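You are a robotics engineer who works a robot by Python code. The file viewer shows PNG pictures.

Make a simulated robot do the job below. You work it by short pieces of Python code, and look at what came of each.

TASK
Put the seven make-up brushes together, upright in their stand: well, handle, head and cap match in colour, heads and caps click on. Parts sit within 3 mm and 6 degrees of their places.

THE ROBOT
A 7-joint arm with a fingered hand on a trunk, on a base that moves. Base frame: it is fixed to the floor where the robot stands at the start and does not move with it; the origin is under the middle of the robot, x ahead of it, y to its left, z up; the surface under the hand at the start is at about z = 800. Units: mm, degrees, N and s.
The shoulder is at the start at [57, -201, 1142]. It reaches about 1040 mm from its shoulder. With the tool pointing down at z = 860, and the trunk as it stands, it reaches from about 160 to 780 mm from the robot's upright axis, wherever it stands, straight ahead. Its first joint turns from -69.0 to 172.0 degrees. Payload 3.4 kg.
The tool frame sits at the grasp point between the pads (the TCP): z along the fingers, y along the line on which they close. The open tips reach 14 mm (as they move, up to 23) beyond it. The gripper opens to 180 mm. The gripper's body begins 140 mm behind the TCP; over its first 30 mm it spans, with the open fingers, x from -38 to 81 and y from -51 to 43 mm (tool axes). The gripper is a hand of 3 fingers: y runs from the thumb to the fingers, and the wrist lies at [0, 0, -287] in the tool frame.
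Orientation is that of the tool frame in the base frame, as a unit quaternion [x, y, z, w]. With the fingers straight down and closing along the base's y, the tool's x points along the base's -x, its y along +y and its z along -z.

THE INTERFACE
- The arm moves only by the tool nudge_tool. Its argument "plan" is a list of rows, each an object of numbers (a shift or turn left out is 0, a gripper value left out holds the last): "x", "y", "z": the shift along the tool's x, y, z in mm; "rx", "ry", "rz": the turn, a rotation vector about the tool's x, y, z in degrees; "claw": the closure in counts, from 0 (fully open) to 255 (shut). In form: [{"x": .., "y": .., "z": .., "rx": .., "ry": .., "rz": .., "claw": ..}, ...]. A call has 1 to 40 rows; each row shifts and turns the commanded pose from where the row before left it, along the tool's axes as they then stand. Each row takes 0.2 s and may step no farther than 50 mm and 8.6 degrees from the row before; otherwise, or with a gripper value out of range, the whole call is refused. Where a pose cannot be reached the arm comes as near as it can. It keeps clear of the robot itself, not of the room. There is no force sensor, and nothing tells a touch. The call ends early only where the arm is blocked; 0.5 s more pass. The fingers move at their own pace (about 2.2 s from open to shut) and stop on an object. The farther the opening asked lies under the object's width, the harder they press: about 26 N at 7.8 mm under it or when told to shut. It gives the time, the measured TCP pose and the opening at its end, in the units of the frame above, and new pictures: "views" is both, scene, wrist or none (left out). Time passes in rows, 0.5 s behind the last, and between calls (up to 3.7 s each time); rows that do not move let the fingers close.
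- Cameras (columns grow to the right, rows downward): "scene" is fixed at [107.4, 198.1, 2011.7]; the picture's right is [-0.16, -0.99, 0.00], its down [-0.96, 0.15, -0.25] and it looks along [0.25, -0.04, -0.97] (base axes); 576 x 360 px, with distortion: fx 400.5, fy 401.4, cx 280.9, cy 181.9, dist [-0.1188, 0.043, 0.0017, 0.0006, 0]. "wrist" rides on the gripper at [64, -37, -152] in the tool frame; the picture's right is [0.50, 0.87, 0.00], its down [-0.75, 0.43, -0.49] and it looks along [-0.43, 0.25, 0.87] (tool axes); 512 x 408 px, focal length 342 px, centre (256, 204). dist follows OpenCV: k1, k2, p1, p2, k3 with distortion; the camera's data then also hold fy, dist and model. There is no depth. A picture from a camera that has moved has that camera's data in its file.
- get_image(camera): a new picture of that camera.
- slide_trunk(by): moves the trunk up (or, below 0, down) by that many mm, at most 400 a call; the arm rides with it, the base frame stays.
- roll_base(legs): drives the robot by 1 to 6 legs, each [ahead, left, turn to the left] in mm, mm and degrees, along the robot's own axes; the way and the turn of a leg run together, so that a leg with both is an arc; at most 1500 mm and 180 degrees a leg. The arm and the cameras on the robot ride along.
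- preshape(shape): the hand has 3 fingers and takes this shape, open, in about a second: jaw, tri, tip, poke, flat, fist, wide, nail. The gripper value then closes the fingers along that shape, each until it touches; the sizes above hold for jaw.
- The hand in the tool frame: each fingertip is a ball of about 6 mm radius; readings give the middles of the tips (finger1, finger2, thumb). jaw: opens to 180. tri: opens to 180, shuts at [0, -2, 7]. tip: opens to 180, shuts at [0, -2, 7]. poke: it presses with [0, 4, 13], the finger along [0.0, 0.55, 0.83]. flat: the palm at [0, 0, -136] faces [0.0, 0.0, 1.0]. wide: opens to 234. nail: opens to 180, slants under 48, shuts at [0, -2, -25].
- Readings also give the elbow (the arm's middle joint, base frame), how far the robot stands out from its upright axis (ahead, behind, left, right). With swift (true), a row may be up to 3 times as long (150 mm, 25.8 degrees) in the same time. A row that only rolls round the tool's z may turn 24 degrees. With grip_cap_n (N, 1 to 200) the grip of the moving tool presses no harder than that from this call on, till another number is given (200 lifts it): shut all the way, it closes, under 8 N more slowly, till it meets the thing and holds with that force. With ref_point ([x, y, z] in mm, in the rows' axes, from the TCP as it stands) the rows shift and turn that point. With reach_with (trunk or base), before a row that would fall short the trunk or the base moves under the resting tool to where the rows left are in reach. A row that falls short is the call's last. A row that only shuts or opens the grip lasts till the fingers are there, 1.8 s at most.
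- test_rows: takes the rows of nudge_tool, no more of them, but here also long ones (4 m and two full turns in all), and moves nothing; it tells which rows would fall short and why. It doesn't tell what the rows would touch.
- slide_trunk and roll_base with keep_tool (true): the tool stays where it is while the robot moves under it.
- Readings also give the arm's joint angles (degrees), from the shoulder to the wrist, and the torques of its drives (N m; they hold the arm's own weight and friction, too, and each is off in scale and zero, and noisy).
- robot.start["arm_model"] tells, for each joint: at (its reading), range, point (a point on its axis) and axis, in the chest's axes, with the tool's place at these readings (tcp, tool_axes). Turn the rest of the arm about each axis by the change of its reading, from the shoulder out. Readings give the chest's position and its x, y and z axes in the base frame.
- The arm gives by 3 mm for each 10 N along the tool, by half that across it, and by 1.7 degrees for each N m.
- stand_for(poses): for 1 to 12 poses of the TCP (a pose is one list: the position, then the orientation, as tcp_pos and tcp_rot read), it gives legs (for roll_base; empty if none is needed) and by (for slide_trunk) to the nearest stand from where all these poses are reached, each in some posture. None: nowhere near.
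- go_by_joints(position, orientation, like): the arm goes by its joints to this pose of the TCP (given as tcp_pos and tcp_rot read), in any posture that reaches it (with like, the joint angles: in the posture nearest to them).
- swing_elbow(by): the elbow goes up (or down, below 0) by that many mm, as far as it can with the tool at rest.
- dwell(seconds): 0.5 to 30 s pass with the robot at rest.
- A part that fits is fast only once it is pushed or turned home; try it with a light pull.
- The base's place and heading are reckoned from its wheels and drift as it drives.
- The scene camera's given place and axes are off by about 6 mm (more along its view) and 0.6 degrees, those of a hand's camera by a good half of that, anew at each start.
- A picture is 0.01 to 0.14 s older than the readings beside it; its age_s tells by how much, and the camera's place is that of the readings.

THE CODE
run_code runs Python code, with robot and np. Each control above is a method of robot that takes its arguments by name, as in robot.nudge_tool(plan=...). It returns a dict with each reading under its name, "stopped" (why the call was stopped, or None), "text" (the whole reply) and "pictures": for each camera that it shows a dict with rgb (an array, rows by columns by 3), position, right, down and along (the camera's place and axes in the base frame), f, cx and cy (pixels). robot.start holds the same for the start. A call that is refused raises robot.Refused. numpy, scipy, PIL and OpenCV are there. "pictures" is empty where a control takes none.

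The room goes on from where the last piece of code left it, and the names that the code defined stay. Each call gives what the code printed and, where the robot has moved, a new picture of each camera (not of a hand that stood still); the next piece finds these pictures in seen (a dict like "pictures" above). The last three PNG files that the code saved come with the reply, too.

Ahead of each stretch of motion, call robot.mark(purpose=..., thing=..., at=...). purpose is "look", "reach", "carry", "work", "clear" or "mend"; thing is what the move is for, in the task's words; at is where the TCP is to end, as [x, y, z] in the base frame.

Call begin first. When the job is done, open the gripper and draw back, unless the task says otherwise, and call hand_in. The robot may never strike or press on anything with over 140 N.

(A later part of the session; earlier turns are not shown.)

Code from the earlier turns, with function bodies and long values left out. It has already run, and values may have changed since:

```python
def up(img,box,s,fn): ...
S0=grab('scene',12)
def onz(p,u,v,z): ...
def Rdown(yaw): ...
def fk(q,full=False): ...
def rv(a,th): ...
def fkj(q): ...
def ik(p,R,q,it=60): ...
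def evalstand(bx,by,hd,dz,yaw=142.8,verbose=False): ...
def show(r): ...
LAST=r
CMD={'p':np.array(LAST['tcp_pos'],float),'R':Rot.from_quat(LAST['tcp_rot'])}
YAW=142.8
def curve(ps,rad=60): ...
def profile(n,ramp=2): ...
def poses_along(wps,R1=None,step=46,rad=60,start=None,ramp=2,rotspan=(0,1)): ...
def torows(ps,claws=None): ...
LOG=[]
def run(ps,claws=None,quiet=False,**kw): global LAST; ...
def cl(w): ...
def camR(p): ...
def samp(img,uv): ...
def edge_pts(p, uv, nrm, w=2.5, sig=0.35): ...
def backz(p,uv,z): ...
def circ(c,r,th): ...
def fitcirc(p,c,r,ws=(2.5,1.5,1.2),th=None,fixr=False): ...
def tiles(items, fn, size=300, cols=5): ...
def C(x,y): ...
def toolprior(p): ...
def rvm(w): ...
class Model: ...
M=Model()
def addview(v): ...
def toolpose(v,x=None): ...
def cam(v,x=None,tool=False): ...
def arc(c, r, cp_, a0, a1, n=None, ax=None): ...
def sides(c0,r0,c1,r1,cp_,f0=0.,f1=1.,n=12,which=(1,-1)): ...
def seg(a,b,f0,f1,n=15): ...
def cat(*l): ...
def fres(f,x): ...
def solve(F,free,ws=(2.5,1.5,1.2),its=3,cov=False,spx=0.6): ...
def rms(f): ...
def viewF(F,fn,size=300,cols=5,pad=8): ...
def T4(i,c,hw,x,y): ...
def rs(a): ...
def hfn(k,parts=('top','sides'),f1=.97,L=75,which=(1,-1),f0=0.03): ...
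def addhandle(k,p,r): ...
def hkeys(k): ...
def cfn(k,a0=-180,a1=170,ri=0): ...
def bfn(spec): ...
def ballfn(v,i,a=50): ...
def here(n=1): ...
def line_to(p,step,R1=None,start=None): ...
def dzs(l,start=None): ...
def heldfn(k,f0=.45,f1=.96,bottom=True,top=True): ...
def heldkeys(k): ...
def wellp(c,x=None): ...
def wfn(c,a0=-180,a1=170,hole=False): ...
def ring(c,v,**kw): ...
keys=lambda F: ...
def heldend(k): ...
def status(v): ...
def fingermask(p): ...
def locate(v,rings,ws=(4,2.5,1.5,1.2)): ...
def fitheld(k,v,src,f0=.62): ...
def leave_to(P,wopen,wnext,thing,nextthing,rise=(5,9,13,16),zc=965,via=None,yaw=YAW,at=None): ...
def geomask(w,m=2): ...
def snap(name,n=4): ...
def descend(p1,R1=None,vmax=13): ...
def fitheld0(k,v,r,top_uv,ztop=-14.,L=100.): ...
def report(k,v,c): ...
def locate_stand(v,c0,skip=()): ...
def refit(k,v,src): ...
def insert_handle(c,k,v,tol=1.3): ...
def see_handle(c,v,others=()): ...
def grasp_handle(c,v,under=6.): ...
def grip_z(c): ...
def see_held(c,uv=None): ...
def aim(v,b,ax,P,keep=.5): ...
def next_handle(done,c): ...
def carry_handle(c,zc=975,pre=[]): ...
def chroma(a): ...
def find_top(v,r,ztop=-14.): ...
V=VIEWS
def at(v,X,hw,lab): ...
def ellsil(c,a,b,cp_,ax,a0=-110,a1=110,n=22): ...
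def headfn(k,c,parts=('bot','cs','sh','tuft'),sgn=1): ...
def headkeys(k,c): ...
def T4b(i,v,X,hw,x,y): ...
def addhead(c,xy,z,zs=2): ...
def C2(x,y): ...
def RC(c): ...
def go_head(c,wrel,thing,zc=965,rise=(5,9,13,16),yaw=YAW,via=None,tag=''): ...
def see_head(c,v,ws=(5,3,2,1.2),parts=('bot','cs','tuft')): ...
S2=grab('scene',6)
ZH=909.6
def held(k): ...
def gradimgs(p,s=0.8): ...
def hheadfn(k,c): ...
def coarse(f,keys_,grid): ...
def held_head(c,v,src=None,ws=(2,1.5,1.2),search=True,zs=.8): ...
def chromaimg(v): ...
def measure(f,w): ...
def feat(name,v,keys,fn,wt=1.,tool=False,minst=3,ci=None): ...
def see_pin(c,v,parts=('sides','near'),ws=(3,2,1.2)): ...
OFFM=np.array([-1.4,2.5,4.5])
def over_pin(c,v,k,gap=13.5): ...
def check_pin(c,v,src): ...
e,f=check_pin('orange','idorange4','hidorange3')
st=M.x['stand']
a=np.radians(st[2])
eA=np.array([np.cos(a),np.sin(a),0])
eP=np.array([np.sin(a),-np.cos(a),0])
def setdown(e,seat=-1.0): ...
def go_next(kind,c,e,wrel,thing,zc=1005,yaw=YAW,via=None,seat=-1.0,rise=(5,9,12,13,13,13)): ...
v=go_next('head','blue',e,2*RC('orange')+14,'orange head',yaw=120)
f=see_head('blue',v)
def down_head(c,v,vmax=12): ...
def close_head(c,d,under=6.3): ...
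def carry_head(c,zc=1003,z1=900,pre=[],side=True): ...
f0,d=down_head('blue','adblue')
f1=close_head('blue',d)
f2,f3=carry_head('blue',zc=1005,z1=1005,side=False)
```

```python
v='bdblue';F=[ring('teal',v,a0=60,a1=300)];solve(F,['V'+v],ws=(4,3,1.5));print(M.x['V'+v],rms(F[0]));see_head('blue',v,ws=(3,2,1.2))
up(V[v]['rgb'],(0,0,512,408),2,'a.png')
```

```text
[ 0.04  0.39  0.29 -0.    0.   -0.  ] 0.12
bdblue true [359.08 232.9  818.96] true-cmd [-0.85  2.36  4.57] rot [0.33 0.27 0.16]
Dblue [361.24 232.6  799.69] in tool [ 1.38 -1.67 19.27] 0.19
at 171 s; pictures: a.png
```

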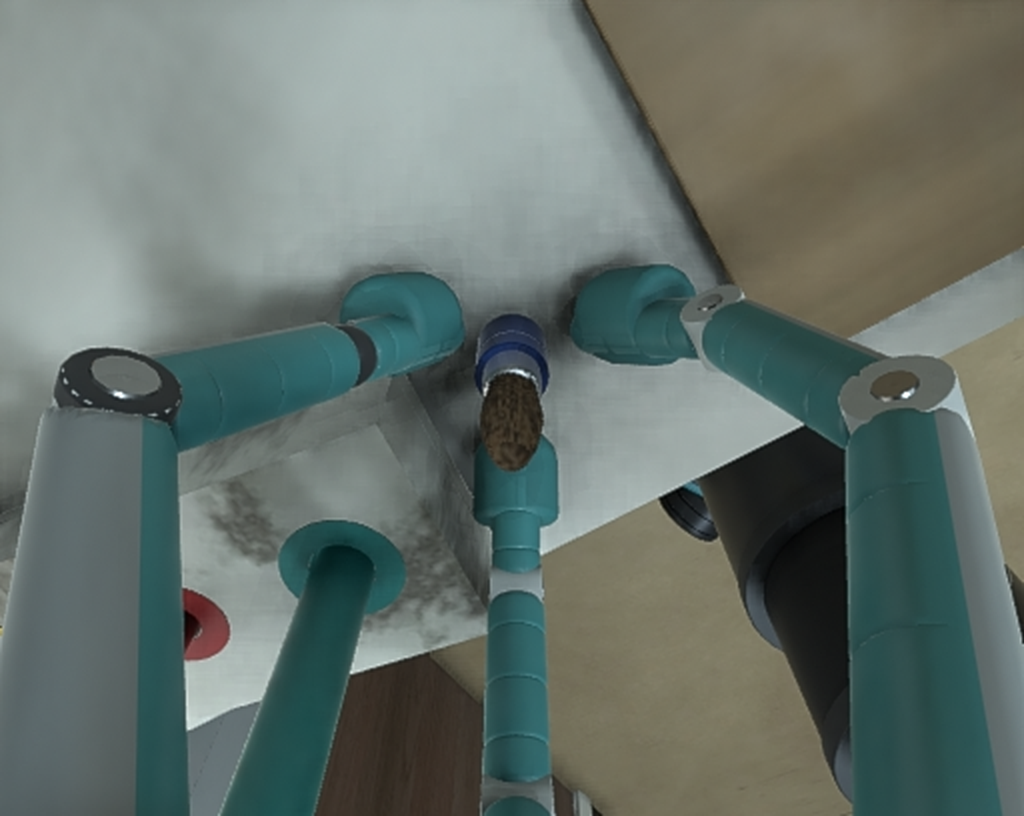

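```python
for r in LOG[:4]+LOG[-22:]: print(r['time_s'],r['tcp_pos'],r['chest position'],r['trunk travel left (down, up)'],r['robot x, y, heading'],r['elbow'],r['gripper_width'])
print(LOG[-3]['fingertips'],LOG[-4]['fingertips'])
```

```text
9.9 [590.8, 7.2, 1025.6] [39.8, 146.9, 1272.4] [-379.0, 163.0] [28.4, 149.1, 29.3] [410.6, -295.6, 1263.4] 49.0
13.3 [618.5, 112.6, 1002.7] [40.3, 148.5, 1271.5] [-379.0, 163.0] [28.4, 149.1, 29.3] [480.2, -208.1, 1235.5] 50.0
15.0 [625.6, 118.2, 892.5] [39.0, 149.2, 1275.3] [-379.0, 163.0] [28.4, 149.1, 29.3] [476.4, -203.4, 1203.8] 30.8
16.8 [625.5, 118.0, 892.7] [38.8, 149.2, 1275.3] [-379.0, 163.0] [28.4, 149.1, 29.3] [473.4, -206.9, 1203.0] 9.7
127.3 [655.8, -331.6, 942.5] [40.0, 147.0, 1270.8] [-379.0, 163.0] [28.4, 149.1, 29.3] [300.6, -367.2, 1292.9] 42.1
128.9 [656.2, -332.2, 894.1] [40.1, 147.0, 1270.8] [-379.0, 163.0] [28.4, 149.1, 29.3] [311.2, -362.4, 1288.3] 29.3
130.1 [656.2, -332.4, 894.2] [40.1, 147.0, 1270.8] [-379.0, 163.0] [28.4, 149.1, 29.3] [309.5, -364.0, 1290.2] 17.1
136.7 [365.9, 501.0, 946.6] [38.5, 153.0, 1272.7] [-379.0, 163.0] [28.4, 149.1, 29.3] [481.7, 161.9, 1200.9] 17.5
137.9 [369.3, 501.1, 925.8] [38.5, 153.0, 1272.7] [-379.0, 163.0] [28.4, 149.1, 29.3] [475.6, 169.6, 1193.3] 17.5
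139.9 [370.0, 502.2, 895.3] [38.4, 153.1, 1272.7] [-379.0, 163.0] [28.4, 149.1, 29.3] [476.8, 166.5, 1177.9] 17.4
142.3 [369.1, 501.6, 938.2] [38.5, 153.0, 1272.7] [-379.0, 163.0] [28.4, 149.1, 29.3] [479.3, 168.2, 1198.3] 36.8
144.3 [538.6, 452.6, 885.5] [39.1, 151.7, 1272.7] [-379.0, 163.0] [28.4, 149.2, 29.3] [509.1, 94.0, 1183.5] 46.5
147.2 [470.2, 447.2, 818.9] [38.7, 151.7, 1272.7] [-379.0, 163.0] [28.4, 149.1, 29.3] [500.9, 90.0, 1148.5] 35.5
148.6 [470.5, 446.8, 818.6] [38.7, 151.7, 1272.7] [-379.0, 163.0] [28.4, 149.1, 29.3] [500.9, 90.0, 1148.5] 22.7
151.2 [367.5, 500.7, 966.8] [38.1, 153.5, 1272.3] [-379.0, 163.0] [28.4, 149.1, 29.3] [486.0, 165.9, 1210.7] 23.2
152.6 [367.4, 499.7, 938.9] [38.3, 153.3, 1272.2] [-379.0, 163.0] [28.4, 149.1, 29.3] [479.1, 167.8, 1200.0] 23.8
154.4 [367.0, 499.0, 927.5] [37.7, 151.5, 1272.9] [-379.0, 163.0] [28.4, 149.1, 29.3] [478.4, 167.3, 1190.9] 23.9
155.3 [366.2, 499.5, 924.6] [37.2, 151.1, 1272.9] [-379.0, 163.0] [28.4, 149.1, 29.3] [480.6, 170.6, 1191.8] 24.0
155.7 [366.3, 499.8, 924.3] [36.0, 151.2, 1272.7] [-379.0, 163.0] [28.4, 149.1, 29.3] [480.6, 170.6, 1191.8] 24.0
157.2 [367.1, 499.7, 937.7] [38.2, 154.1, 1272.2] [-379.0, 163.0] [28.5, 149.1, 29.3] [479.3, 168.7, 1197.1] 24.2
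158.2 [366.6, 498.7, 925.8] [38.1, 154.0, 1272.3] [-379.0, 163.0] [28.4, 149.1, 29.3] [479.9, 167.9, 1191.6] 24.3
161.0 [366.4, 497.2, 991.2] [38.2, 154.0, 1272.3] [-379.0, 163.0] [28.4, 149.1, 29.3] [484.3, 169.8, 1227.4] 38.4
163.6 [358.8, 228.7, 882.3] [38.7, 149.4, 1273.5] [-379.0, 163.0] [28.4, 149.2, 29.3] [515.5, -85.8, 1185.4] 38.4
165.5 [358.3, 232.0, 818.9] [38.5, 149.6, 1273.5] [-379.0, 163.0] [28.4, 149.1, 29.3] [510.6, -85.6, 1153.2] 31.3
167.4 [361.3, 232.4, 817.9] [38.5, 149.6, 1273.5] [-379.0, 163.0] [28.4, 149.1, 29.3] [508.7, -85.2, 1156.6] 16.8
171.4 [373.3, 549.3, 963.6] [38.3, 154.7, 1270.4] [-379.0, 163.0] [28.5, 149.1, 29.3] [465.5, 205.0, 1237.9] 16.6
[[19.7, 11.2, 7.5], [-19.8, 11.8, 8.4], [0.0, -22.5, 7.6]] [[22.0, 11.7, 6.5], [-21.6, 12.2, 7.5], [-0.4, -26.0, 6.9]]
at 171 s; pictures: none, as the robot has not moved
```

```python
def down_head(c,v,vmax=11):
    p1,R1=aim(v,np.array([0,.3,18.5]),np.array([0,0,1.]),M.x['D'+c+'.p'],keep=.8)
    ps=descend(p1,R1,vmax);run(ps);v='bd'+c;snap(v);f=see_head(c,v,ws=(3,2,1.2))
    t,R=toolpose(v);d=R.T@(M.x['D'+c+'.p']-t)-[0,.3,18.5];assert rms(f)<.45 and np.abs(d).max()<4.5
    return f,R@d
def press_head(c,over=8.5,tol=1.5):
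    over_pin(c,'cd'+c,'hcd'+c);src='hcd'+c;FF=[]
    for i in range(3):
        v=f'id{c}{i}';e,f=check_pin(c,v,src);src='h'+v
        if np.hypot(*e[:2])<tol: break
        run([(CMD['p']+np.r_[-.85*e[:2],13.5-e[2]],CMD['R'])])
    else: raise RuntimeError('not aligned')
    FF.append(f);q0_=LAST['joint torques'];off0=toolpose(v)[0][2]-CMD['p'][2]
    robot.mark(purpose='work',thing=c+' head',at=(toolpose(v)[0]-[0,0,e[2]]).round().tolist())
    s=(CMD['p']+np.r_[-.9*e[:2],-1],CMD['R']);D=e[2]+1+over-1;w=np.array([1.5,2,2.5,3,3,3,3,2.5,1.5,0])
    run([s]+dzs(-w/w.sum()*D,s));v='pd'+c;e,f=check_pin(c,v,src);FF.append(f)
    defl=toolpose(v)[0][2]-CMD['p'][2]-off0;print('deflection',round(defl,1),'torques',np.array(LAST['joint torques'])-q0_)
    if e[2]>.6: viewF(FF,'a.png',500,3,pad=35);raise RuntimeError('not seated')
    run(line_to(CMD['p']+[0,0,defl+13],5.5));v='ud'+c;e2,f=check_pin(c,v,'hpd'+c);FF.append(f)
    viewF(FF,'a.png',520,3,pad=30);return e2,e[2]
e,seat=press_head('blue')
```

```text
t 172.7 tcp [376.5, 553.7, 941.5] err [0.9 1.6 7.2] rot [0.22, -0.02, 0.0] w 16.8 q [85, -2, -87, 68, -97, 92, 46] 
hidblue0 base [ 1.21  1.   16.26] lean [-0.   -3.15] 0.18 [0.2  0.17 0.45] [0.44 0.43]
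base-handle top [ 2.13  0.62 15.01] tilt% [1.7  0.11] true-cmd [0.35 2.23 6.5 ]
t 173.2 tcp [374.2, 552.9, 938.9] err [0.4 1.3 6.1] rot [0.22, -0.02, 0.0] w 16.8 q [85, -2, -87, 68, -98, 92, 46] 
hidblue1 base [ 1.25  1.01 16.12] lean [-0.11 -3.03] 0.15 [0.2  0.17 0.45] [0.44 0.41]
base-handle top [ 0.06  0.28 13.08] tilt% [1.61 0.09] true-cmd [0.06 2.44 5.94]
t 175.9 tcp [370.5, 555.0, 922.5] err [-3.2  3.7 12.3] rot [0.47, 0.01, -0.14] w 17.5 q [84, -3, -88, 67, -98, 91, 46] 
hpdblue base [ 0.7   1.54 15.76] lean [ 1.78 -1.69] 0.26 [0.24 0.21 0.46] [0.57 0.49]
base-handle top [-1.69  1.26 -2.08] tilt% [ 2.34 -1.86] true-cmd [-0.88  3.71 13.01]
deflection 7.1 torques [-6.95 -0.44 -4.66 -0.95 -0.71 -0.06 -0.12]
t 177.1 tcp [372.9, 553.0, 936.6] err [-0.8  1.7  6.3] rot [0.36, -0.31, 0.01] w 17.3 q [84, -2, -87, 68, -98, 92, 46] 
hudblue base [ 0.63  1.46 15.61] lean [-0.77 -1.4 ] 0.16 [0.22 0.18 0.45] [0.49 0.43]
base-handle top [-0.78 -0.16 10.96] tilt% [ 0.37 -0.59] true-cmd [-0.    2.2   5.84]
at 177 s; pictures: scene, wrist, a.png
```

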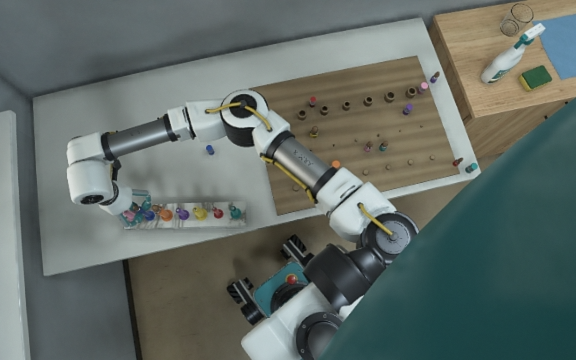

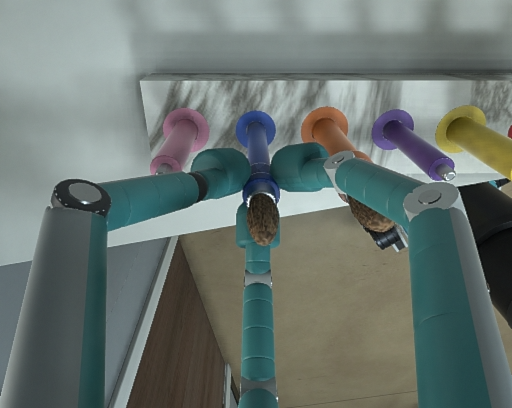

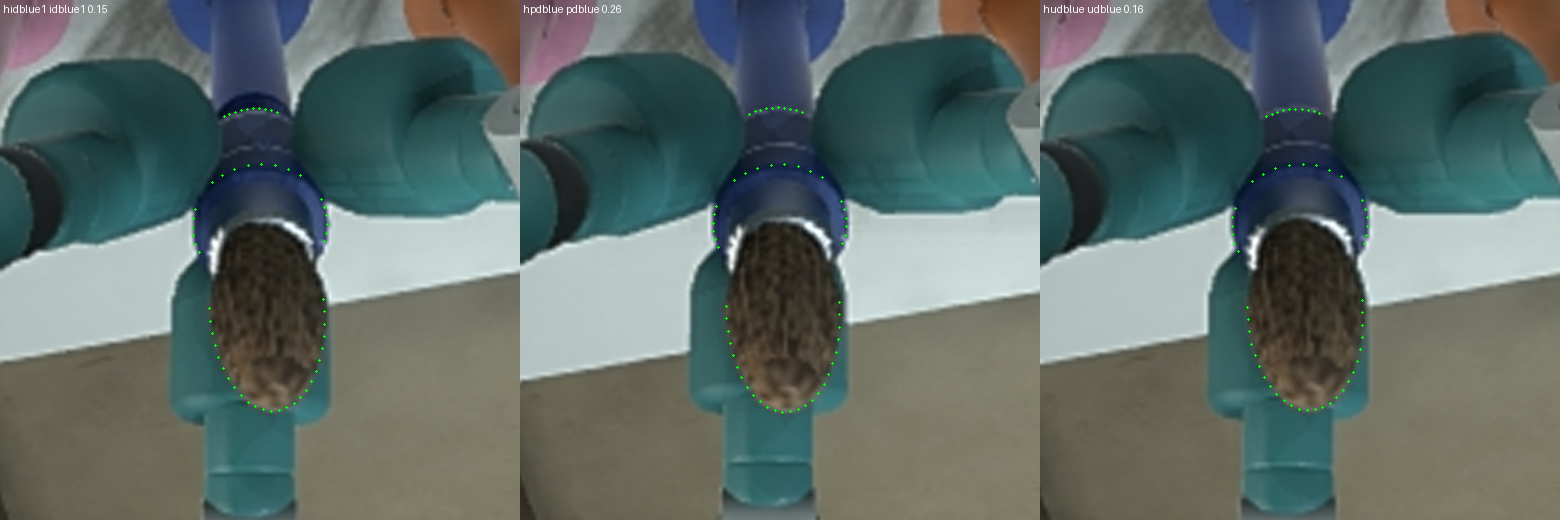

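```python
def fetch_head(c,prev,e,seat,yaw=YAW,via=None,pre=[]):
    v=go_next('head',c,e,2*RC(prev)+16,prev+' head',seat=seat,yaw=yaw,via=via);f=see_head(c,v)
    t,R=toolpose(v)
    if not(rms(f) is not None and rms(f)<.4 and f['w'].mean()>.3 and np.hypot(*(R.T@(M.x['D'+c+'.p']-t))[:2])<6):
        viewF([f],'a.png',600,1,pad=30);raise RuntimeError('head not found')
    f0,d=down_head(c,v);f1=close_head(c,d);f2,f3=carry_head(c,pre=pre);viewF([f,f0,f1,f2,f3],'a.png',340,5,pad=12)
fetch_head('yellow','blue',e,seat,via=[(480,400,1000)])
```

```text
t 180.9 tcp [373.3, 555.8, 989.7] err [-1.   4.4  7.4] rot [0.33, -0.06, 0.0] w 34.3 q [89, -2, -84, 68, -95, 96, 46] 
t 185.4 tcp [561.6, 16.3, 886.6] err [-2.   3.5  1.7] rot [0.15, 0.07, 0.0] w 45.9 q [73, 81, -84, 110, -97, 79, 7] 
adyellow true [561.9   17.15 886.57] true-cmd [-1.71  4.35  1.71] rot [ 0.21  0.12 -0.01]
Dyellow [562.1   15.41 806.32] in tool [ 1.52  1.4  80.25] 0.18
t 187.5 tcp [563.8, 14.8, 826.5] err [-0.1  3.1  3.9] rot [0.35, 0.19, 0.0] w 45.9 q [68, 78, -87, 107, -101, 72, 6] 
bdyellow true [564.81  15.36 825.87] true-cmd [0.88 3.69 3.32] rot [ 0.42  0.23 -0.05]
Dyellow [562.24  15.56 806.57] in tool [-2.09  1.43 19.31] 0.36
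t 189.3 tcp [561.8, 16.1, 825.4] err [-0.1  4.1  3.5] rot [0.39, 0.3, 0.0] w 24.7 q [67, 78, -87, 107, -101, 72, 7] 
[[12.7, 7.9, 6.6], [-13.3, 9.2, 5.9], [0.4, -14.4, 4.7]]
hgdyellow base [-0.72  2.45 17.3 ] lean [ 3.78 -3.26] 0.16 [0.22 0.23 0.57] [0.77 0.55]
t 193.4 tcp [356.5, 397.8, 964.8] err [0.7 2.6 6.4] rot [0.4, 0.11, -0.1] w 24.7 q [84, 20, -85, 103, -96, 94, 60] 
cdyellow true [356.73 398.05 964.73] true-cmd [0.97 2.85 6.33] rot [ 0.45  0.16 -0.03]
hcdyellow base [-1.3   1.82 16.94] lean [ 2.58 -3.9 ] 0.24 [0.22 0.2  0.56] [0.65 0.54]
Syellow top-well [ 0.02  0.23 74.2 ] lean [-0.   -0.13] 0.14
at 193 s; pictures: scene, wrist, a.png
```

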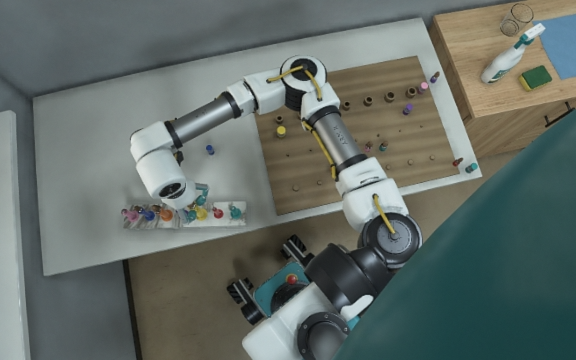

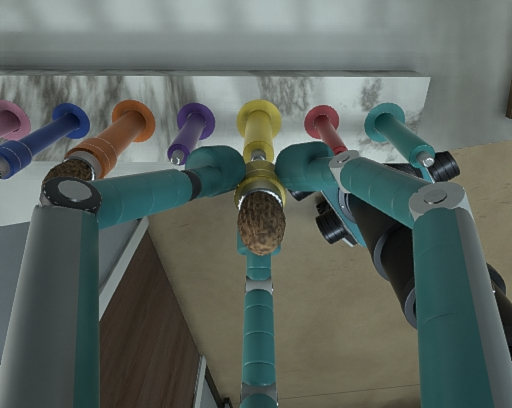

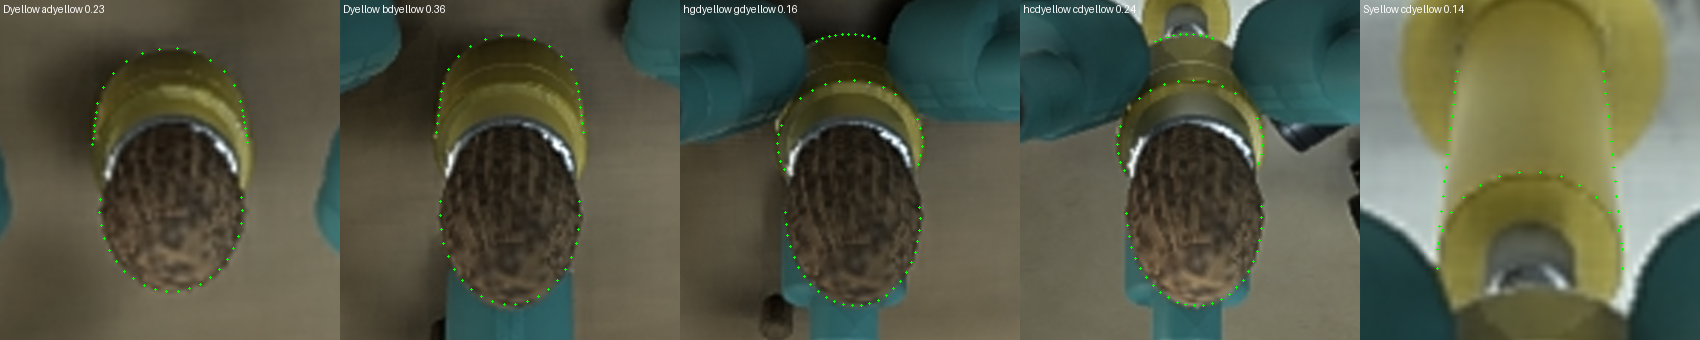

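```python
OFFM=np.array([-.2,2.8,5.2])
e,seat=press_head('yellow')
```

```text
t 195.5 tcp [356.8, 398.4, 940.7] err [0.2 2.4 6.8] rot [0.29, 0.28, -0.15] w 22.3 q [82, 19, -86, 100, -96, 93, 57] 
hidyellow0 base [-0.53  1.97 16.89] lean [ 1.78 -0.65] 0.23 [0.18 0.19 0.42] [0.53 0.5 ]
base-handle top [ 0.16 -0.74 12.85] tilt% [-2.91 -2.44] true-cmd [0.31 2.74 5.3 ]
t 198.1 tcp [355.9, 400.8, 924.4] err [-0.6  4.1 12.8] rot [0.44, 0.35, -0.05] w 23.6 q [80, 19, -87, 100, -98, 92, 56] 
hpdyellow base [-1.14  3.1  16.76] lean [ 1.76 -0.14] 0.66 [0.24 0.24 0.46] [0.74 0.68]
base-handle top [-1.24  0.58 -2.98] tilt% [-3.32 -2.53] true-cmd [ 0.23  3.86 11.63]
deflection 6.3 torques [-5.37 -0.11 -4.43 -0.74 -1.43 -0.33 -0.13]
t 199.5 tcp [357.7, 399.2, 936.6] err [1.2 2.5 5.7] rot [0.15, 0.21, -0.0] w 23.4 q [81, 19, -86, 100, -96, 93, 57] 
hudyellow base [-1.19  2.36 16.58] lean [ 2.07 -2.99] 0.3 [0.23 0.21 0.43] [0.64 0.56]
base-handle top [-0.45  0.36 10.27] tilt% [-1.17 -0.84] true-cmd [0.57 3.1  5.39]
at 199 s; pictures: scene, wrist, a.png
```

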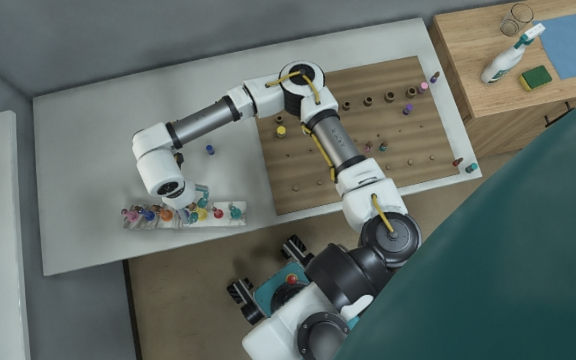

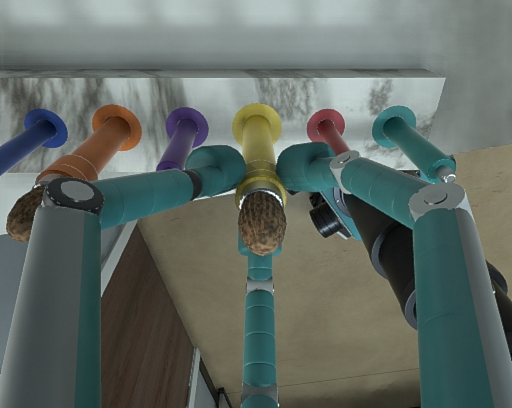

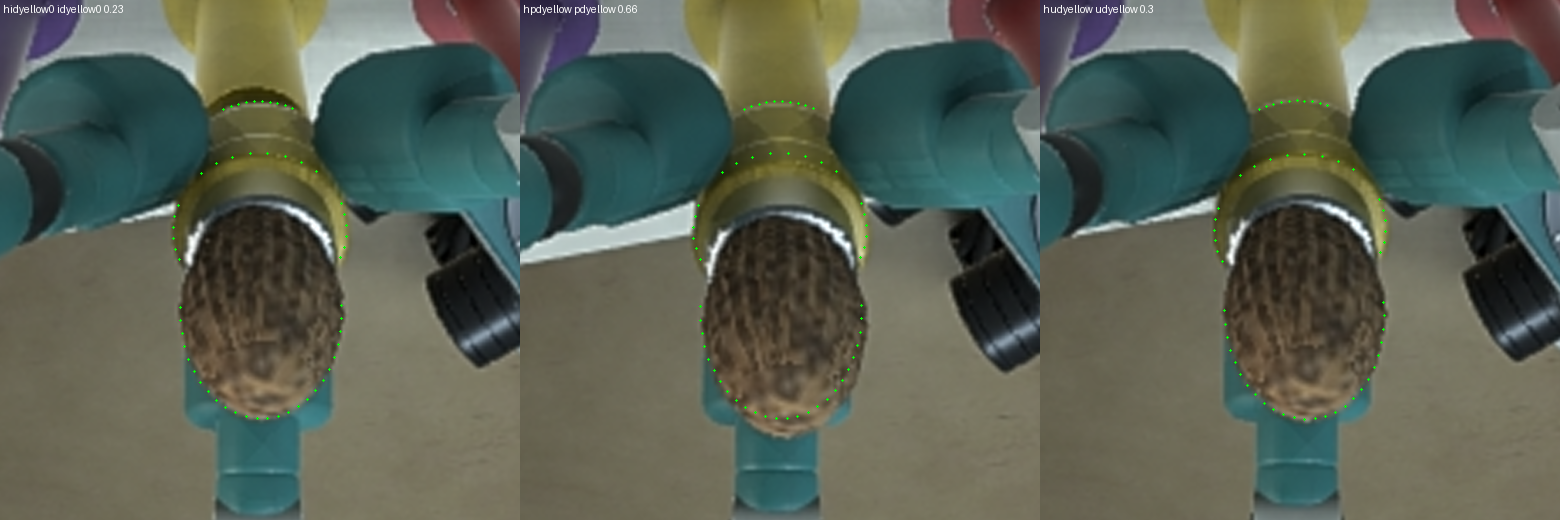

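```python
fetch_head('pink','yellow',e,-1.7,yaw=172.4,via=[(450,250,995)])
```

```text
t 203.5 tcp [356.2, 398.6, 988.9] err [-0.7  2.2  5. ] rot [0.18, 0.32, -0.04] w 41.1 q [85, 19, -83, 101, -92, 96, 58] 
t 207.7 tcp [488.3, -144.4, 887.6] err [-0.4  3.1  2.6] rot [0.36, 0.21, -0.31] w 41.1 q [77, 108, -95, 119, -95, 72, -42] 
adpink true [ 489.58 -143.54  887.4 ] true-cmd [0.87 3.93 2.38] rot [ 0.3   0.24 -0.2 ]
Dpink [ 488.26 -144.97  806.4 ] in tool [-0.73  1.97 81.  ] 0.28
t 209.6 tcp [487.8, -145.5, 824.1] err [0.2 2.9 2.1] rot [0.05, 0.02, -0.2] w 41.1 q [73, 104, -101, 116, -100, 63, -39] 
bdpink true [ 488.23 -144.67  823.86] true-cmd [0.58 3.71 1.9 ] rot [ 0.03  0.08 -0.14]
Dpink [ 487.9  -145.08  806.36] in tool [-0.33  0.38 17.49] 0.26
t 211.0 tcp [487.8, -145.5, 824.1] err [0.2 2.9 2.1] rot [0.05, 0.02, -0.2] w 20.8 q [73, 104, -101, 116, -100, 63, -39] 
[[11.7, 7.5, 7.3], [-11.7, 8.2, 6.7], [-0.1, -13.3, 6.5]]
hgdpink base [-0.55 -0.46 16.56] lean [-0.39 -3.33] 0.29 [0.29 0.21 0.65] [0.63 0.63]
t 217.0 tcp [379.7, 603.9, 962.4] err [-0.9  2.8  5.4] rot [0.4, 0.11, 0.11] w 20.9 q [88, -9, -87, 56, -95, 90, 40] 
cdpink true [380.83 604.58 961.57] true-cmd [0.26 3.45 4.61] rot [0.36 0.13 0.11]
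hcdpink base [-0.38 -1.   16.47] lean [-0.87 -2.51] 0.22 [0.25 0.19 0.61] [0.54 0.56]
Spink top-well [ 0.65 -0.17 74.21] lean [-0.01 -0.2 ] 0.23
at 217 s; pictures: scene, wrist, a.png
```

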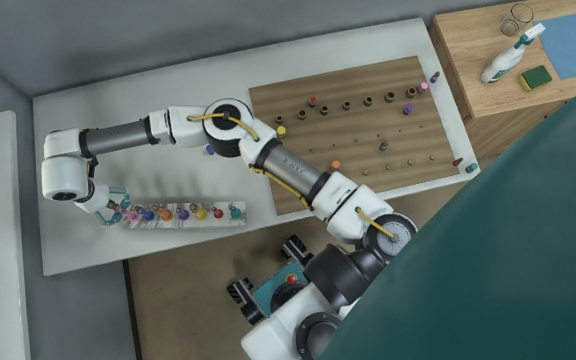

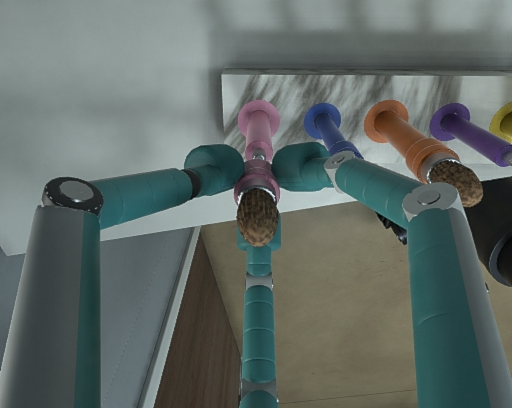

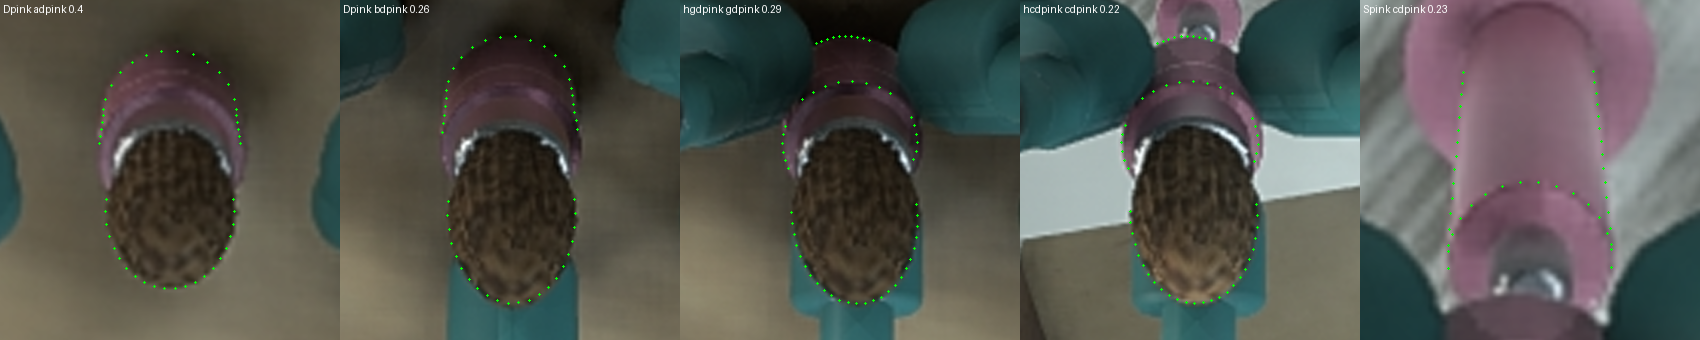

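```python
M.add('Rpink',[11.25,9.55,9.1],.1);held_head('pink','cdpink','hcdpink',search=False)
e,seat=press_head('pink')
```

```text
hcdpink base [-0.28 -0.45 16.24] lean [-0.89 -1.2 ] 0.22 [0.23 0.18 0.58] [0.54 0.49]
t 218.3 tcp [380.3, 601.2, 939.5] err [-0.5  1.   4.9] rot [0.38, 0.16, 0.0] w 21.3 q [86, -10, -88, 54, -96, 90, 40] 
hidpink0 base [ 0.08 -1.37 16.04] lean [-1.03 -0.29] 0.21 [0.19 0.17 0.43] [0.48 0.45]
base-handle top [ 0.78 -0.14 14.29] tilt% [-0.71 -0.58] true-cmd [0.07 2.59 5.39]
t 220.8 tcp [378.5, 602.0, 922.9] err [-1.6  1.7 12.1] rot [0.56, -0.02, 0.11] w 22.8 q [85, -10, -89, 54, -96, 88, 40] 
hpdpink base [-0.67 -1.3  15.68] lean [-0.15 -1.29] 0.21 [0.23 0.19 0.43] [0.56 0.5 ]
base-handle top [-2.   -0.29 -2.48] tilt% [ 0.76 -0.01] true-cmd [-1.4   1.86 12.05]
deflection 6.7 torques [-6.38  0.62 -3.9  -0.99 -0.59  0.2   0.03]
t 222.1 tcp [379.2, 600.6, 936.5] err [-0.9  0.3  6.1] rot [0.53, 0.24, 0.11] w 22.7 q [86, -9, -89, 55, -96, 89, 40] 
hudpink base [-0.53 -1.38 15.56] lean [-2.7  -0.34] 0.19 [0.21 0.17 0.43] [0.52 0.46]
base-handle top [-0.37 -1.03 10.93] tilt% [-2.01  0.56] true-cmd [0.1  1.17 5.67]
at 222 s; pictures: scene, wrist, a.png
```

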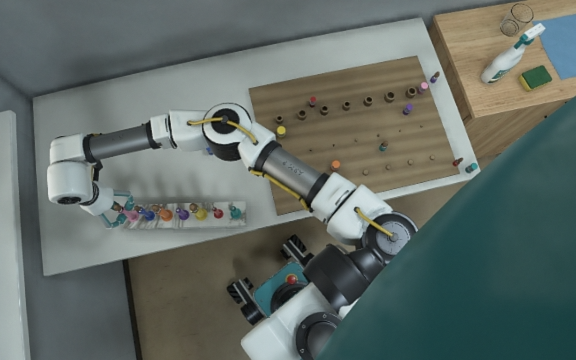

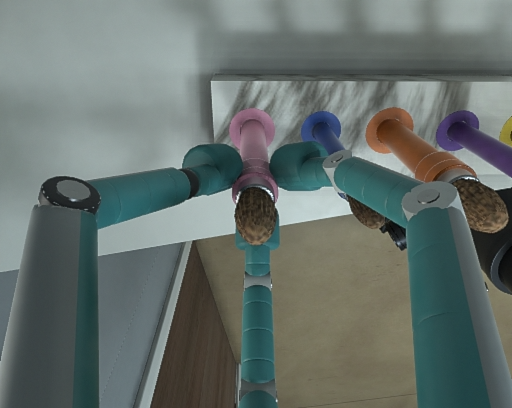

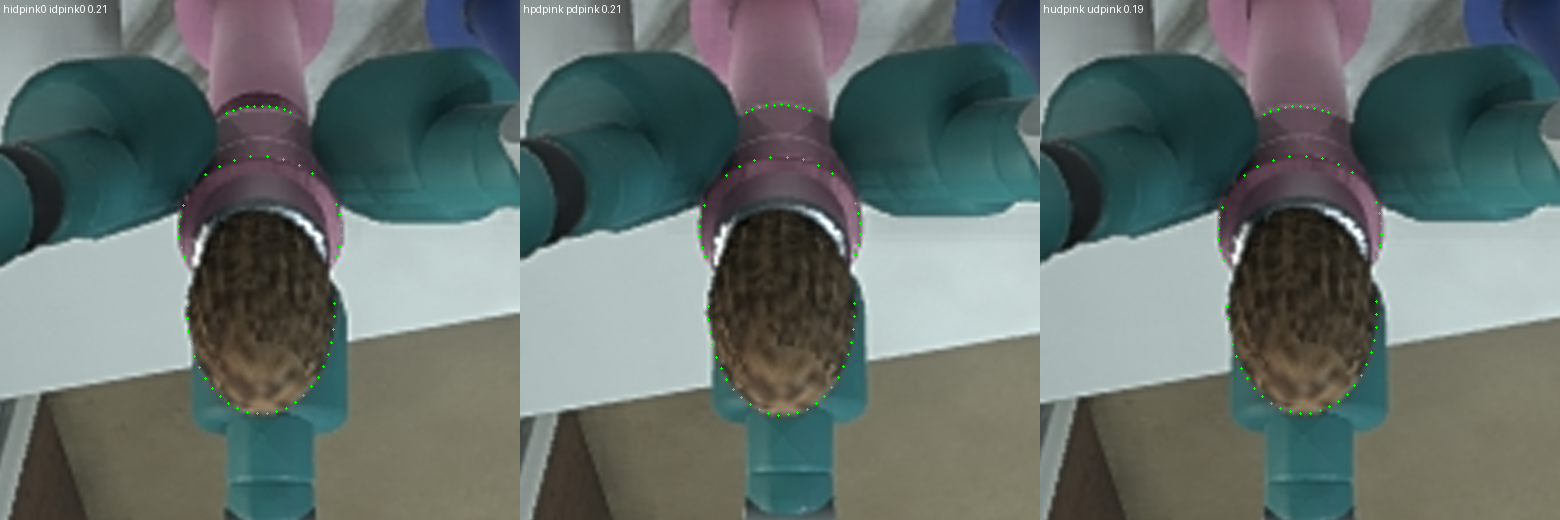

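```python
M.add('Rteal',[10.45,8.8,8.3],.1)
fetch_head('teal','pink',e,-1.8,via=[(470,450,1000)])
```

```text
t 226.1 tcp [380.0, 600.8, 989.9] err [-0.4 -0.4  7.2] rot [0.53, 0.24, 0.11] w 37.8 q [90, -9, -86, 55, -93, 93, 40] 
t 231.9 tcp [482.0, -193.7, 887.5] err [-0.3  1.9  2.9] rot [0.15, 0.07, 0.11] w 39.2 q [83, 115, -100, 117, -95, 73, -21] 
adteal true [ 482.83 -193.34  887.68] true-cmd [0.51 2.29 3.1 ] rot [0.19 0.08 0.12]
Dteal [ 481.6  -193.66  806.76] in tool [-0.54  1.14 80.92] 0.21
t 233.8 tcp [482.5, -192.9, 824.4] err [1.1 2.9 2.7] rot [0.34, 0.15, 0.11] w 39.2 q [81, 111, -109, 113, -98, 63, -20] 
bdteal true [ 482.22 -192.35  824.03] true-cmd [0.81 3.47 2.29] rot [0.39 0.2  0.1 ]
Dteal [ 481.65 -192.61  806.06] in tool [-0.23  0.58 17.98] 0.33
t 235.4 tcp [482.3, -193.0, 824.5] err [0.9 2.8 2.8] rot [0.34, 0.15, 0.11] w 21.1 q [81, 111, -109, 114, -99, 63, -20] 
[[13.7, 8.1, 6.3], [-10.6, 5.8, 5.5], [-0.2, -12.0, 5.0]]
hgdteal base [ 1.51  0.72 15.98] lean [-1.64 -7.75] 0.21 [0.26 0.21 0.61] [0.59 0.61]
t 240.4 tcp [342.1, 293.9, 962.6] err [0.5 2.1 6.2] rot [0.4, 0.11, 0.11] w 19.3 q [89, 32, -91, 122, -93, 89, 65] 
cdteal true [342.23 293.85 962.22] true-cmd [0.67 2.07 5.83] rot [0.4  0.17 0.16]
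hcdteal base [ 2.2   0.28 15.64] lean [-0.79 -2.81] 0.23 [0.24 0.18 0.61] [0.58 0.51]
Steal top-well [ 0.37 -0.47 74.21] lean [-0.23 -0.16] 0.15
at 240 s; pictures: scene, wrist, a.png
```

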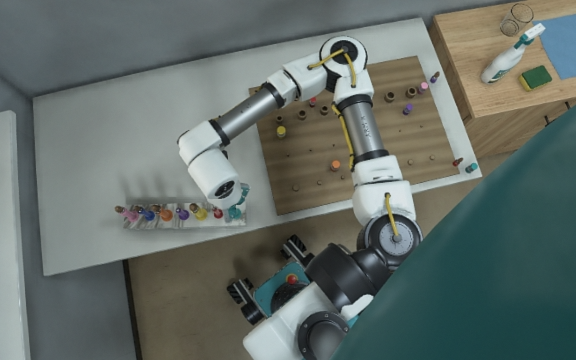

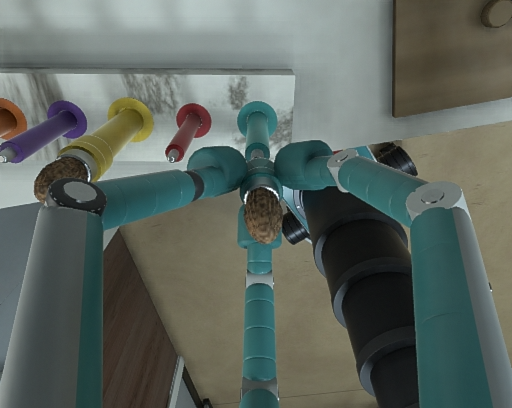

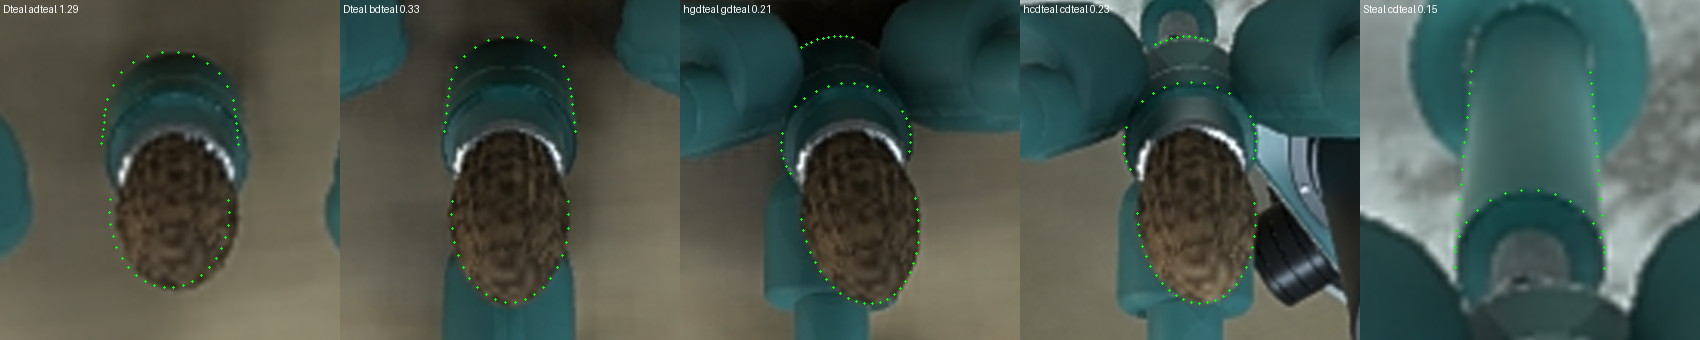

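```python
OFFM=np.array([.2,2.5,5.3])
e,seat=press_head('teal')
for c,yw in(('red',YAW),('purple',123.8)):
    p=M.x['D'+c+'.p'];ps=[(CMD['p']+[0,0,70],CMD['R']),(np.r_[p[:2],1000],Rdown(yw)),(p+[0,0,80],Rdown(yw)),(p+[0,0,14],Rdown(yw))]
    print(c,robot.test_rows(plan=torows(ps))['text'])
```

```text
t 241.8 tcp [341.0, 296.0, 938.3] err [1.2 2.1 5.3] rot [0.44, 0.08, 0.22] w 18.7 q [87, 31, -93, 119, -94, 89, 65] 
hidteal0 base [ 2.4   0.21 15.46] lean [-0.27 -1.13] 0.16 [0.19 0.18 0.44] [0.46 0.45]
base-handle top [-0.06  0.29 12.6 ] tilt% [-0.65 -1.64] true-cmd [0.28 2.54 4.59]
t 244.6 tcp [340.3, 296.0, 923.4] err [ 0.5  2.4 12.5] rot [0.69, 0.11, 0.11] w 20.3 q [86, 31, -94, 119, -96, 88, 64] 
hpdteal base [ 1.93  0.52 15.14] lean [ 1.45 -4.01] 0.15 [0.23 0.2  0.45] [0.52 0.55]
base-handle top [-0.85  0.89 -2.29] tilt% [ 2.55 -0.03] true-cmd [-0.02  3.31 11.48]
deflection 6.9 torques [-3.69  0.56 -5.07 -0.29 -1.   -0.2   0.06]
t 246.0 tcp [339.2, 295.6, 935.6] err [-0.6  2.   4.8] rot [0.47, 0.18, 0.11] w 19.6 q [88, 31, -94, 119, -94, 88, 65] 
hudteal base [ 2.09  0.73 14.75] lean [-1.02 -2.1 ] 0.22 [0.2  0.19 0.44] [0.49 0.47]
base-handle top [-0.13 -0.29 10.89] tilt% [-0.58 -0.38] true-cmd [0.69 2.44 4.37]
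red would fall short: row 2 (row 2: joint 4 at its end (1 is at the shoulder); short by 474.0 mm and 1.0 degrees; another posture of the arm reaches the last pose; with reach_with the robot looks for a place from which the rows are in reach)
fingertips at the last pose, as now bent (base frame): [[401.0, -430.0, 818.0], [384.0, -415.0, 818.0], [404.0, -405.0, 818.0]]
purple every row is in reach
fingertips at the last pose, as now bent (base frame): [[700.0, -442.0, 810.0], [688.0, -422.0, 810.0], [710.0, -419.0, 810.0]]
at 246 s; pictures: scene, wrist, a.png
```

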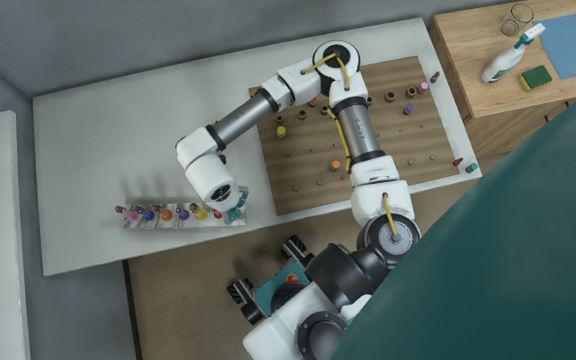

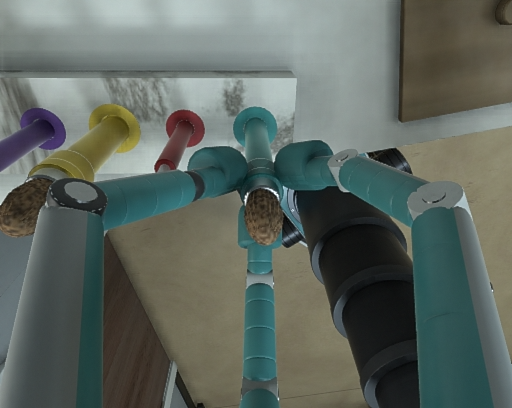

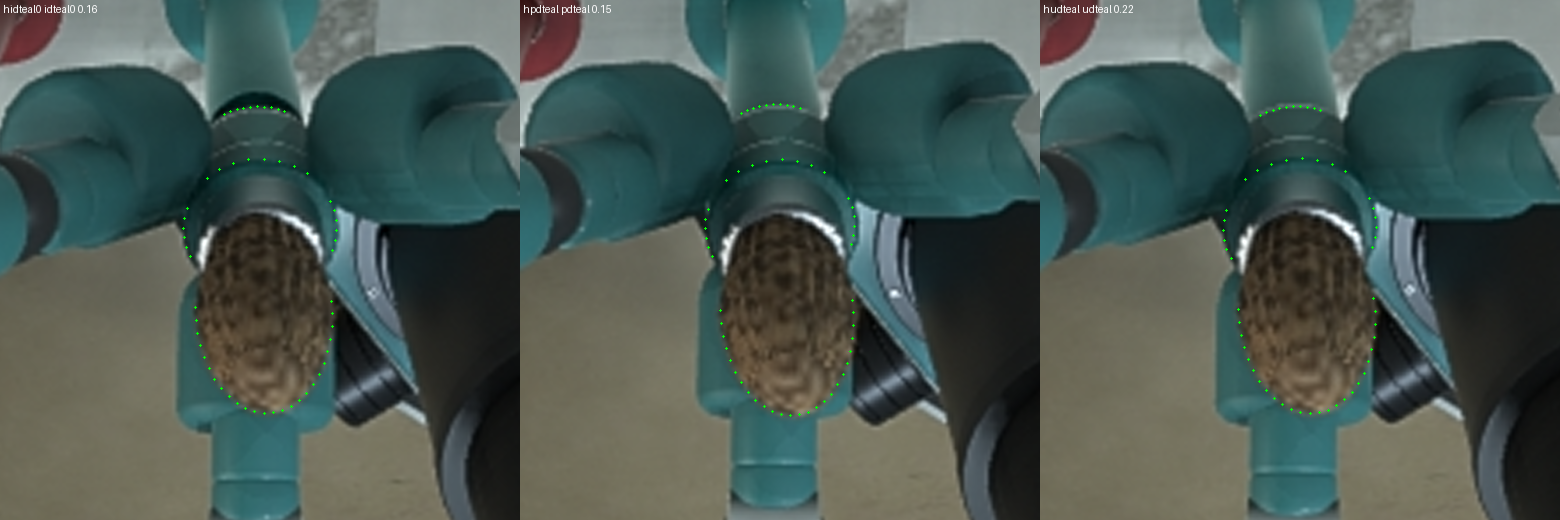

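```python
for z in(750,800,850,900,950): print(z,onz(S0,433,15,z),onz(S0,476,117,z))
up(V['aorange']['rgb'],(330,0,512,260),4,'a.png');up(S2['rgb'],(400,0,576,200),5,'b.png')
for c,yw,via in(('red',YAW,[(520,120,1000),(520,-200,980)]),('purple',123.8,[(520,120,1000)])):
    p=M.x['D'+c+'.p'];ps=[(CMD['p']+[0,0,70],CMD['R'])]+[(np.array(a,float),Rdown(yw)) for a in via]+[(np.r_[p[:2],950],Rdown(yw)),(p+[0,0,80],Rdown(yw)),(p+[0,0,14],Rdown(yw))]
    print(c,robot.test_rows(plan=torows(ps))['text'])
```

```text
750 [ 994.7  -529.24  750.  ] [ 561.49 -567.13  750.  ]
800 [ 959.54 -500.42  800.  ] [ 543.5  -536.81  800.  ]
850 [ 924.38 -471.59  850.  ] [ 525.5  -506.48  850.  ]
900 [ 889.21 -442.77  900.  ] [ 507.51 -476.16  900.  ]
950 [ 854.05 -413.94  950.  ] [ 489.51 -445.83  950.  ]
red every row is in reach
fingertips at the last pose, as now bent (base frame): [[401.0, -430.0, 818.0], [384.0, -415.0, 818.0], [404.0, -405.0, 818.0]]
purple every row is in reach
fingertips at the last pose, as now bent (base frame): [[700.0, -442.0, 810.0], [688.0, -422.0, 810.0], [710.0, -419.0, 810.0]]
at 246 s; pictures: scene, wrist, a.png, b.png
```

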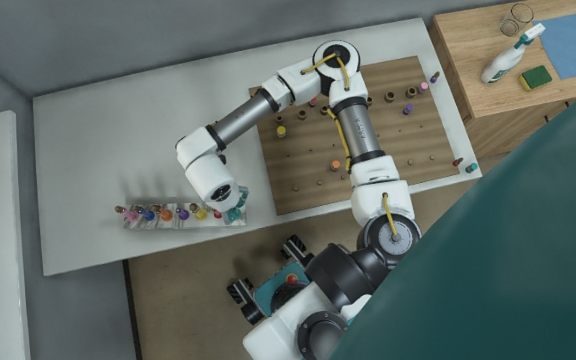

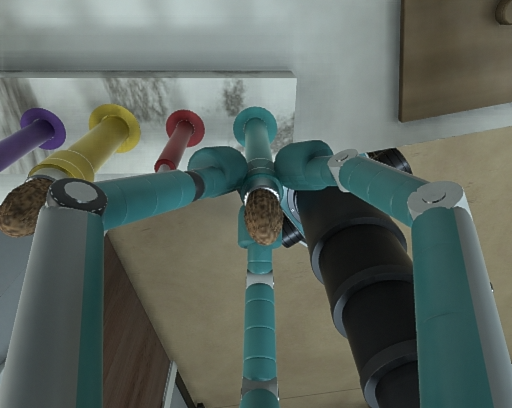

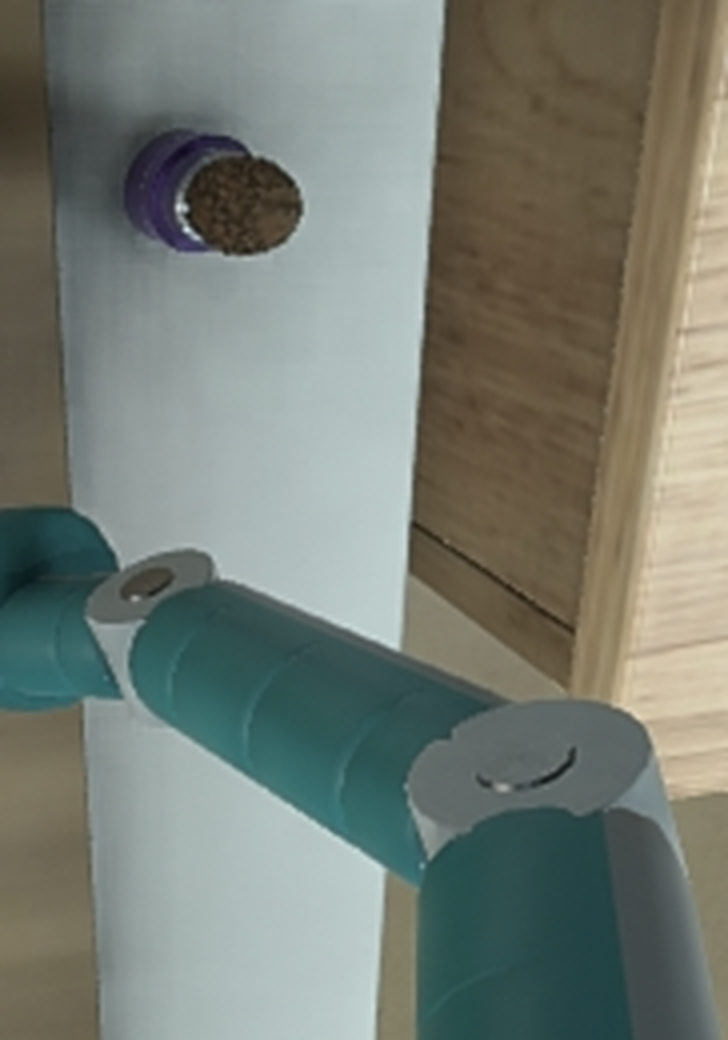

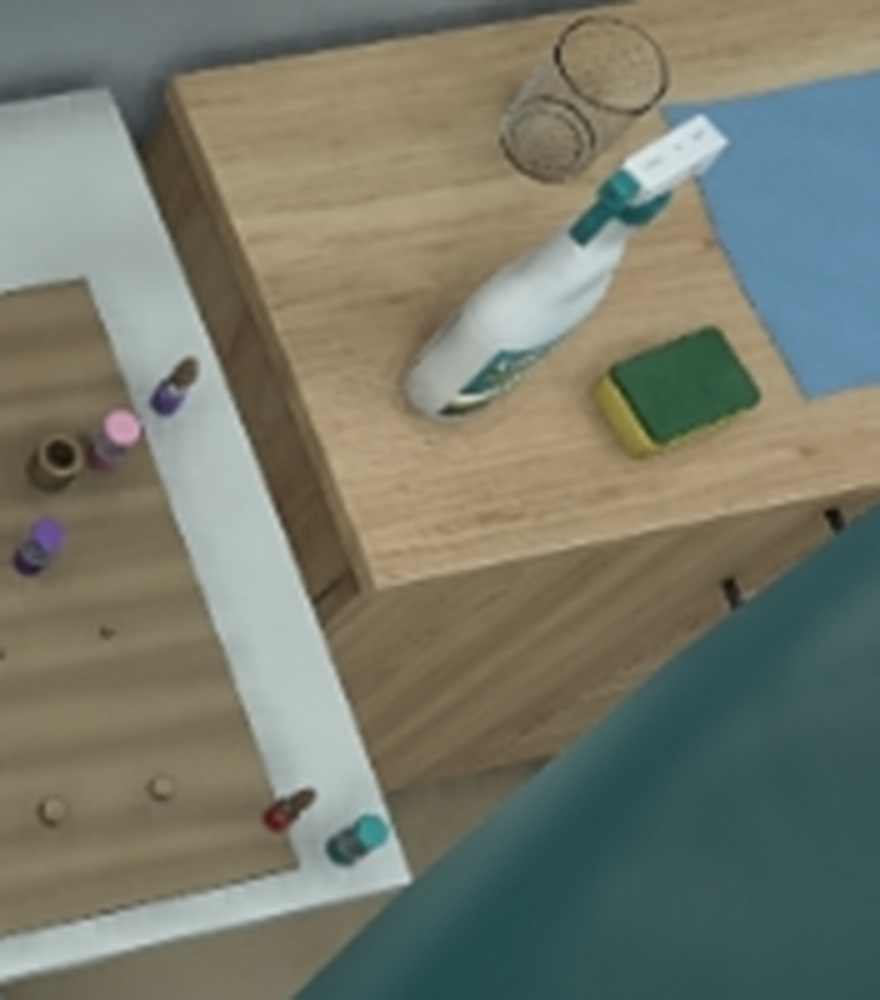

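```python
fetch_head('purple','teal',e,-1.8,yaw=123.8,via=[(500,120,1000)])
```

```text
t 250.1 tcp [339.7, 295.5, 989.5] err [-0.2  1.6  6.4] rot [0.29, -0.0, 0.0] w 37.2 q [92, 31, -90, 120, -88, 92, 65] 
t 255.9 tcp [699.4, -430.2, 880.8] err [0.4 0.8 3.6] rot [0.16, 0.05, -0.16] w 39.6 q [73, 91, -94, 44, -73, 74, -54] 
adpurple true [ 700.05 -429.42  879.95] true-cmd [1.01 1.58 2.73] rot [ 0.17  0.02 -0.13]
Dpurple [ 700.05 -428.49  799.43] in tool [-0.56 -0.4  80.52] 0.13
t 257.6 tcp [699.4, -428.8, 817.8] err [-0.1  1.3  3.1] rot [0.33, 0.07, -0.16] w 39.6 q [64, 86, -99, 40, -61, 66, -58] 
bdpurple true [ 699.62 -428.88  816.82] true-cmd [0.16 1.21 2.14] rot [ 0.29  0.12 -0.12]
Dpurple [ 699.15 -428.28  799.52] in tool [-0.7   0.05 17.3 ] 0.1
t 259.0 tcp [699.4, -428.3, 817.5] err [-0.1  1.8  2.8] rot [0.33, 0.07, -0.16] w 18.8 q [64, 86, -99, 40, -61, 66, -58] 
[[11.1, 6.6, 5.8], [-11.2, 7.6, 5.5], [0.1, -10.8, 5.1]]
hgdpurple base [-0.92  1.42 15.36] lean [-0.76 -4.45] 0.26 [0.28 0.22 0.63] [0.61 0.51]
t 266.1 tcp [362.6, 449.6, 963.6] err [1.9 2.8 7.9] rot [0.65, 0.14, -0.14] w 16.7 q [85, 13, -84, 94, -96, 94, 57] 
cdpurple true [362.54 449.83 962.78] true-cmd [1.88 3.07 7.12] rot [ 0.72  0.19 -0.15]
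hcdpurple base [-0.48  1.03 15.11] lean [-0.96  1.52] 0.17 [0.23 0.19 0.6 ] [0.51 0.43]
Spurple top-well [ 0.31 -0.56 74.2 ] lean [-0.02  0.07] 0.13
at 266 s; pictures: scene, wrist, a.png
```

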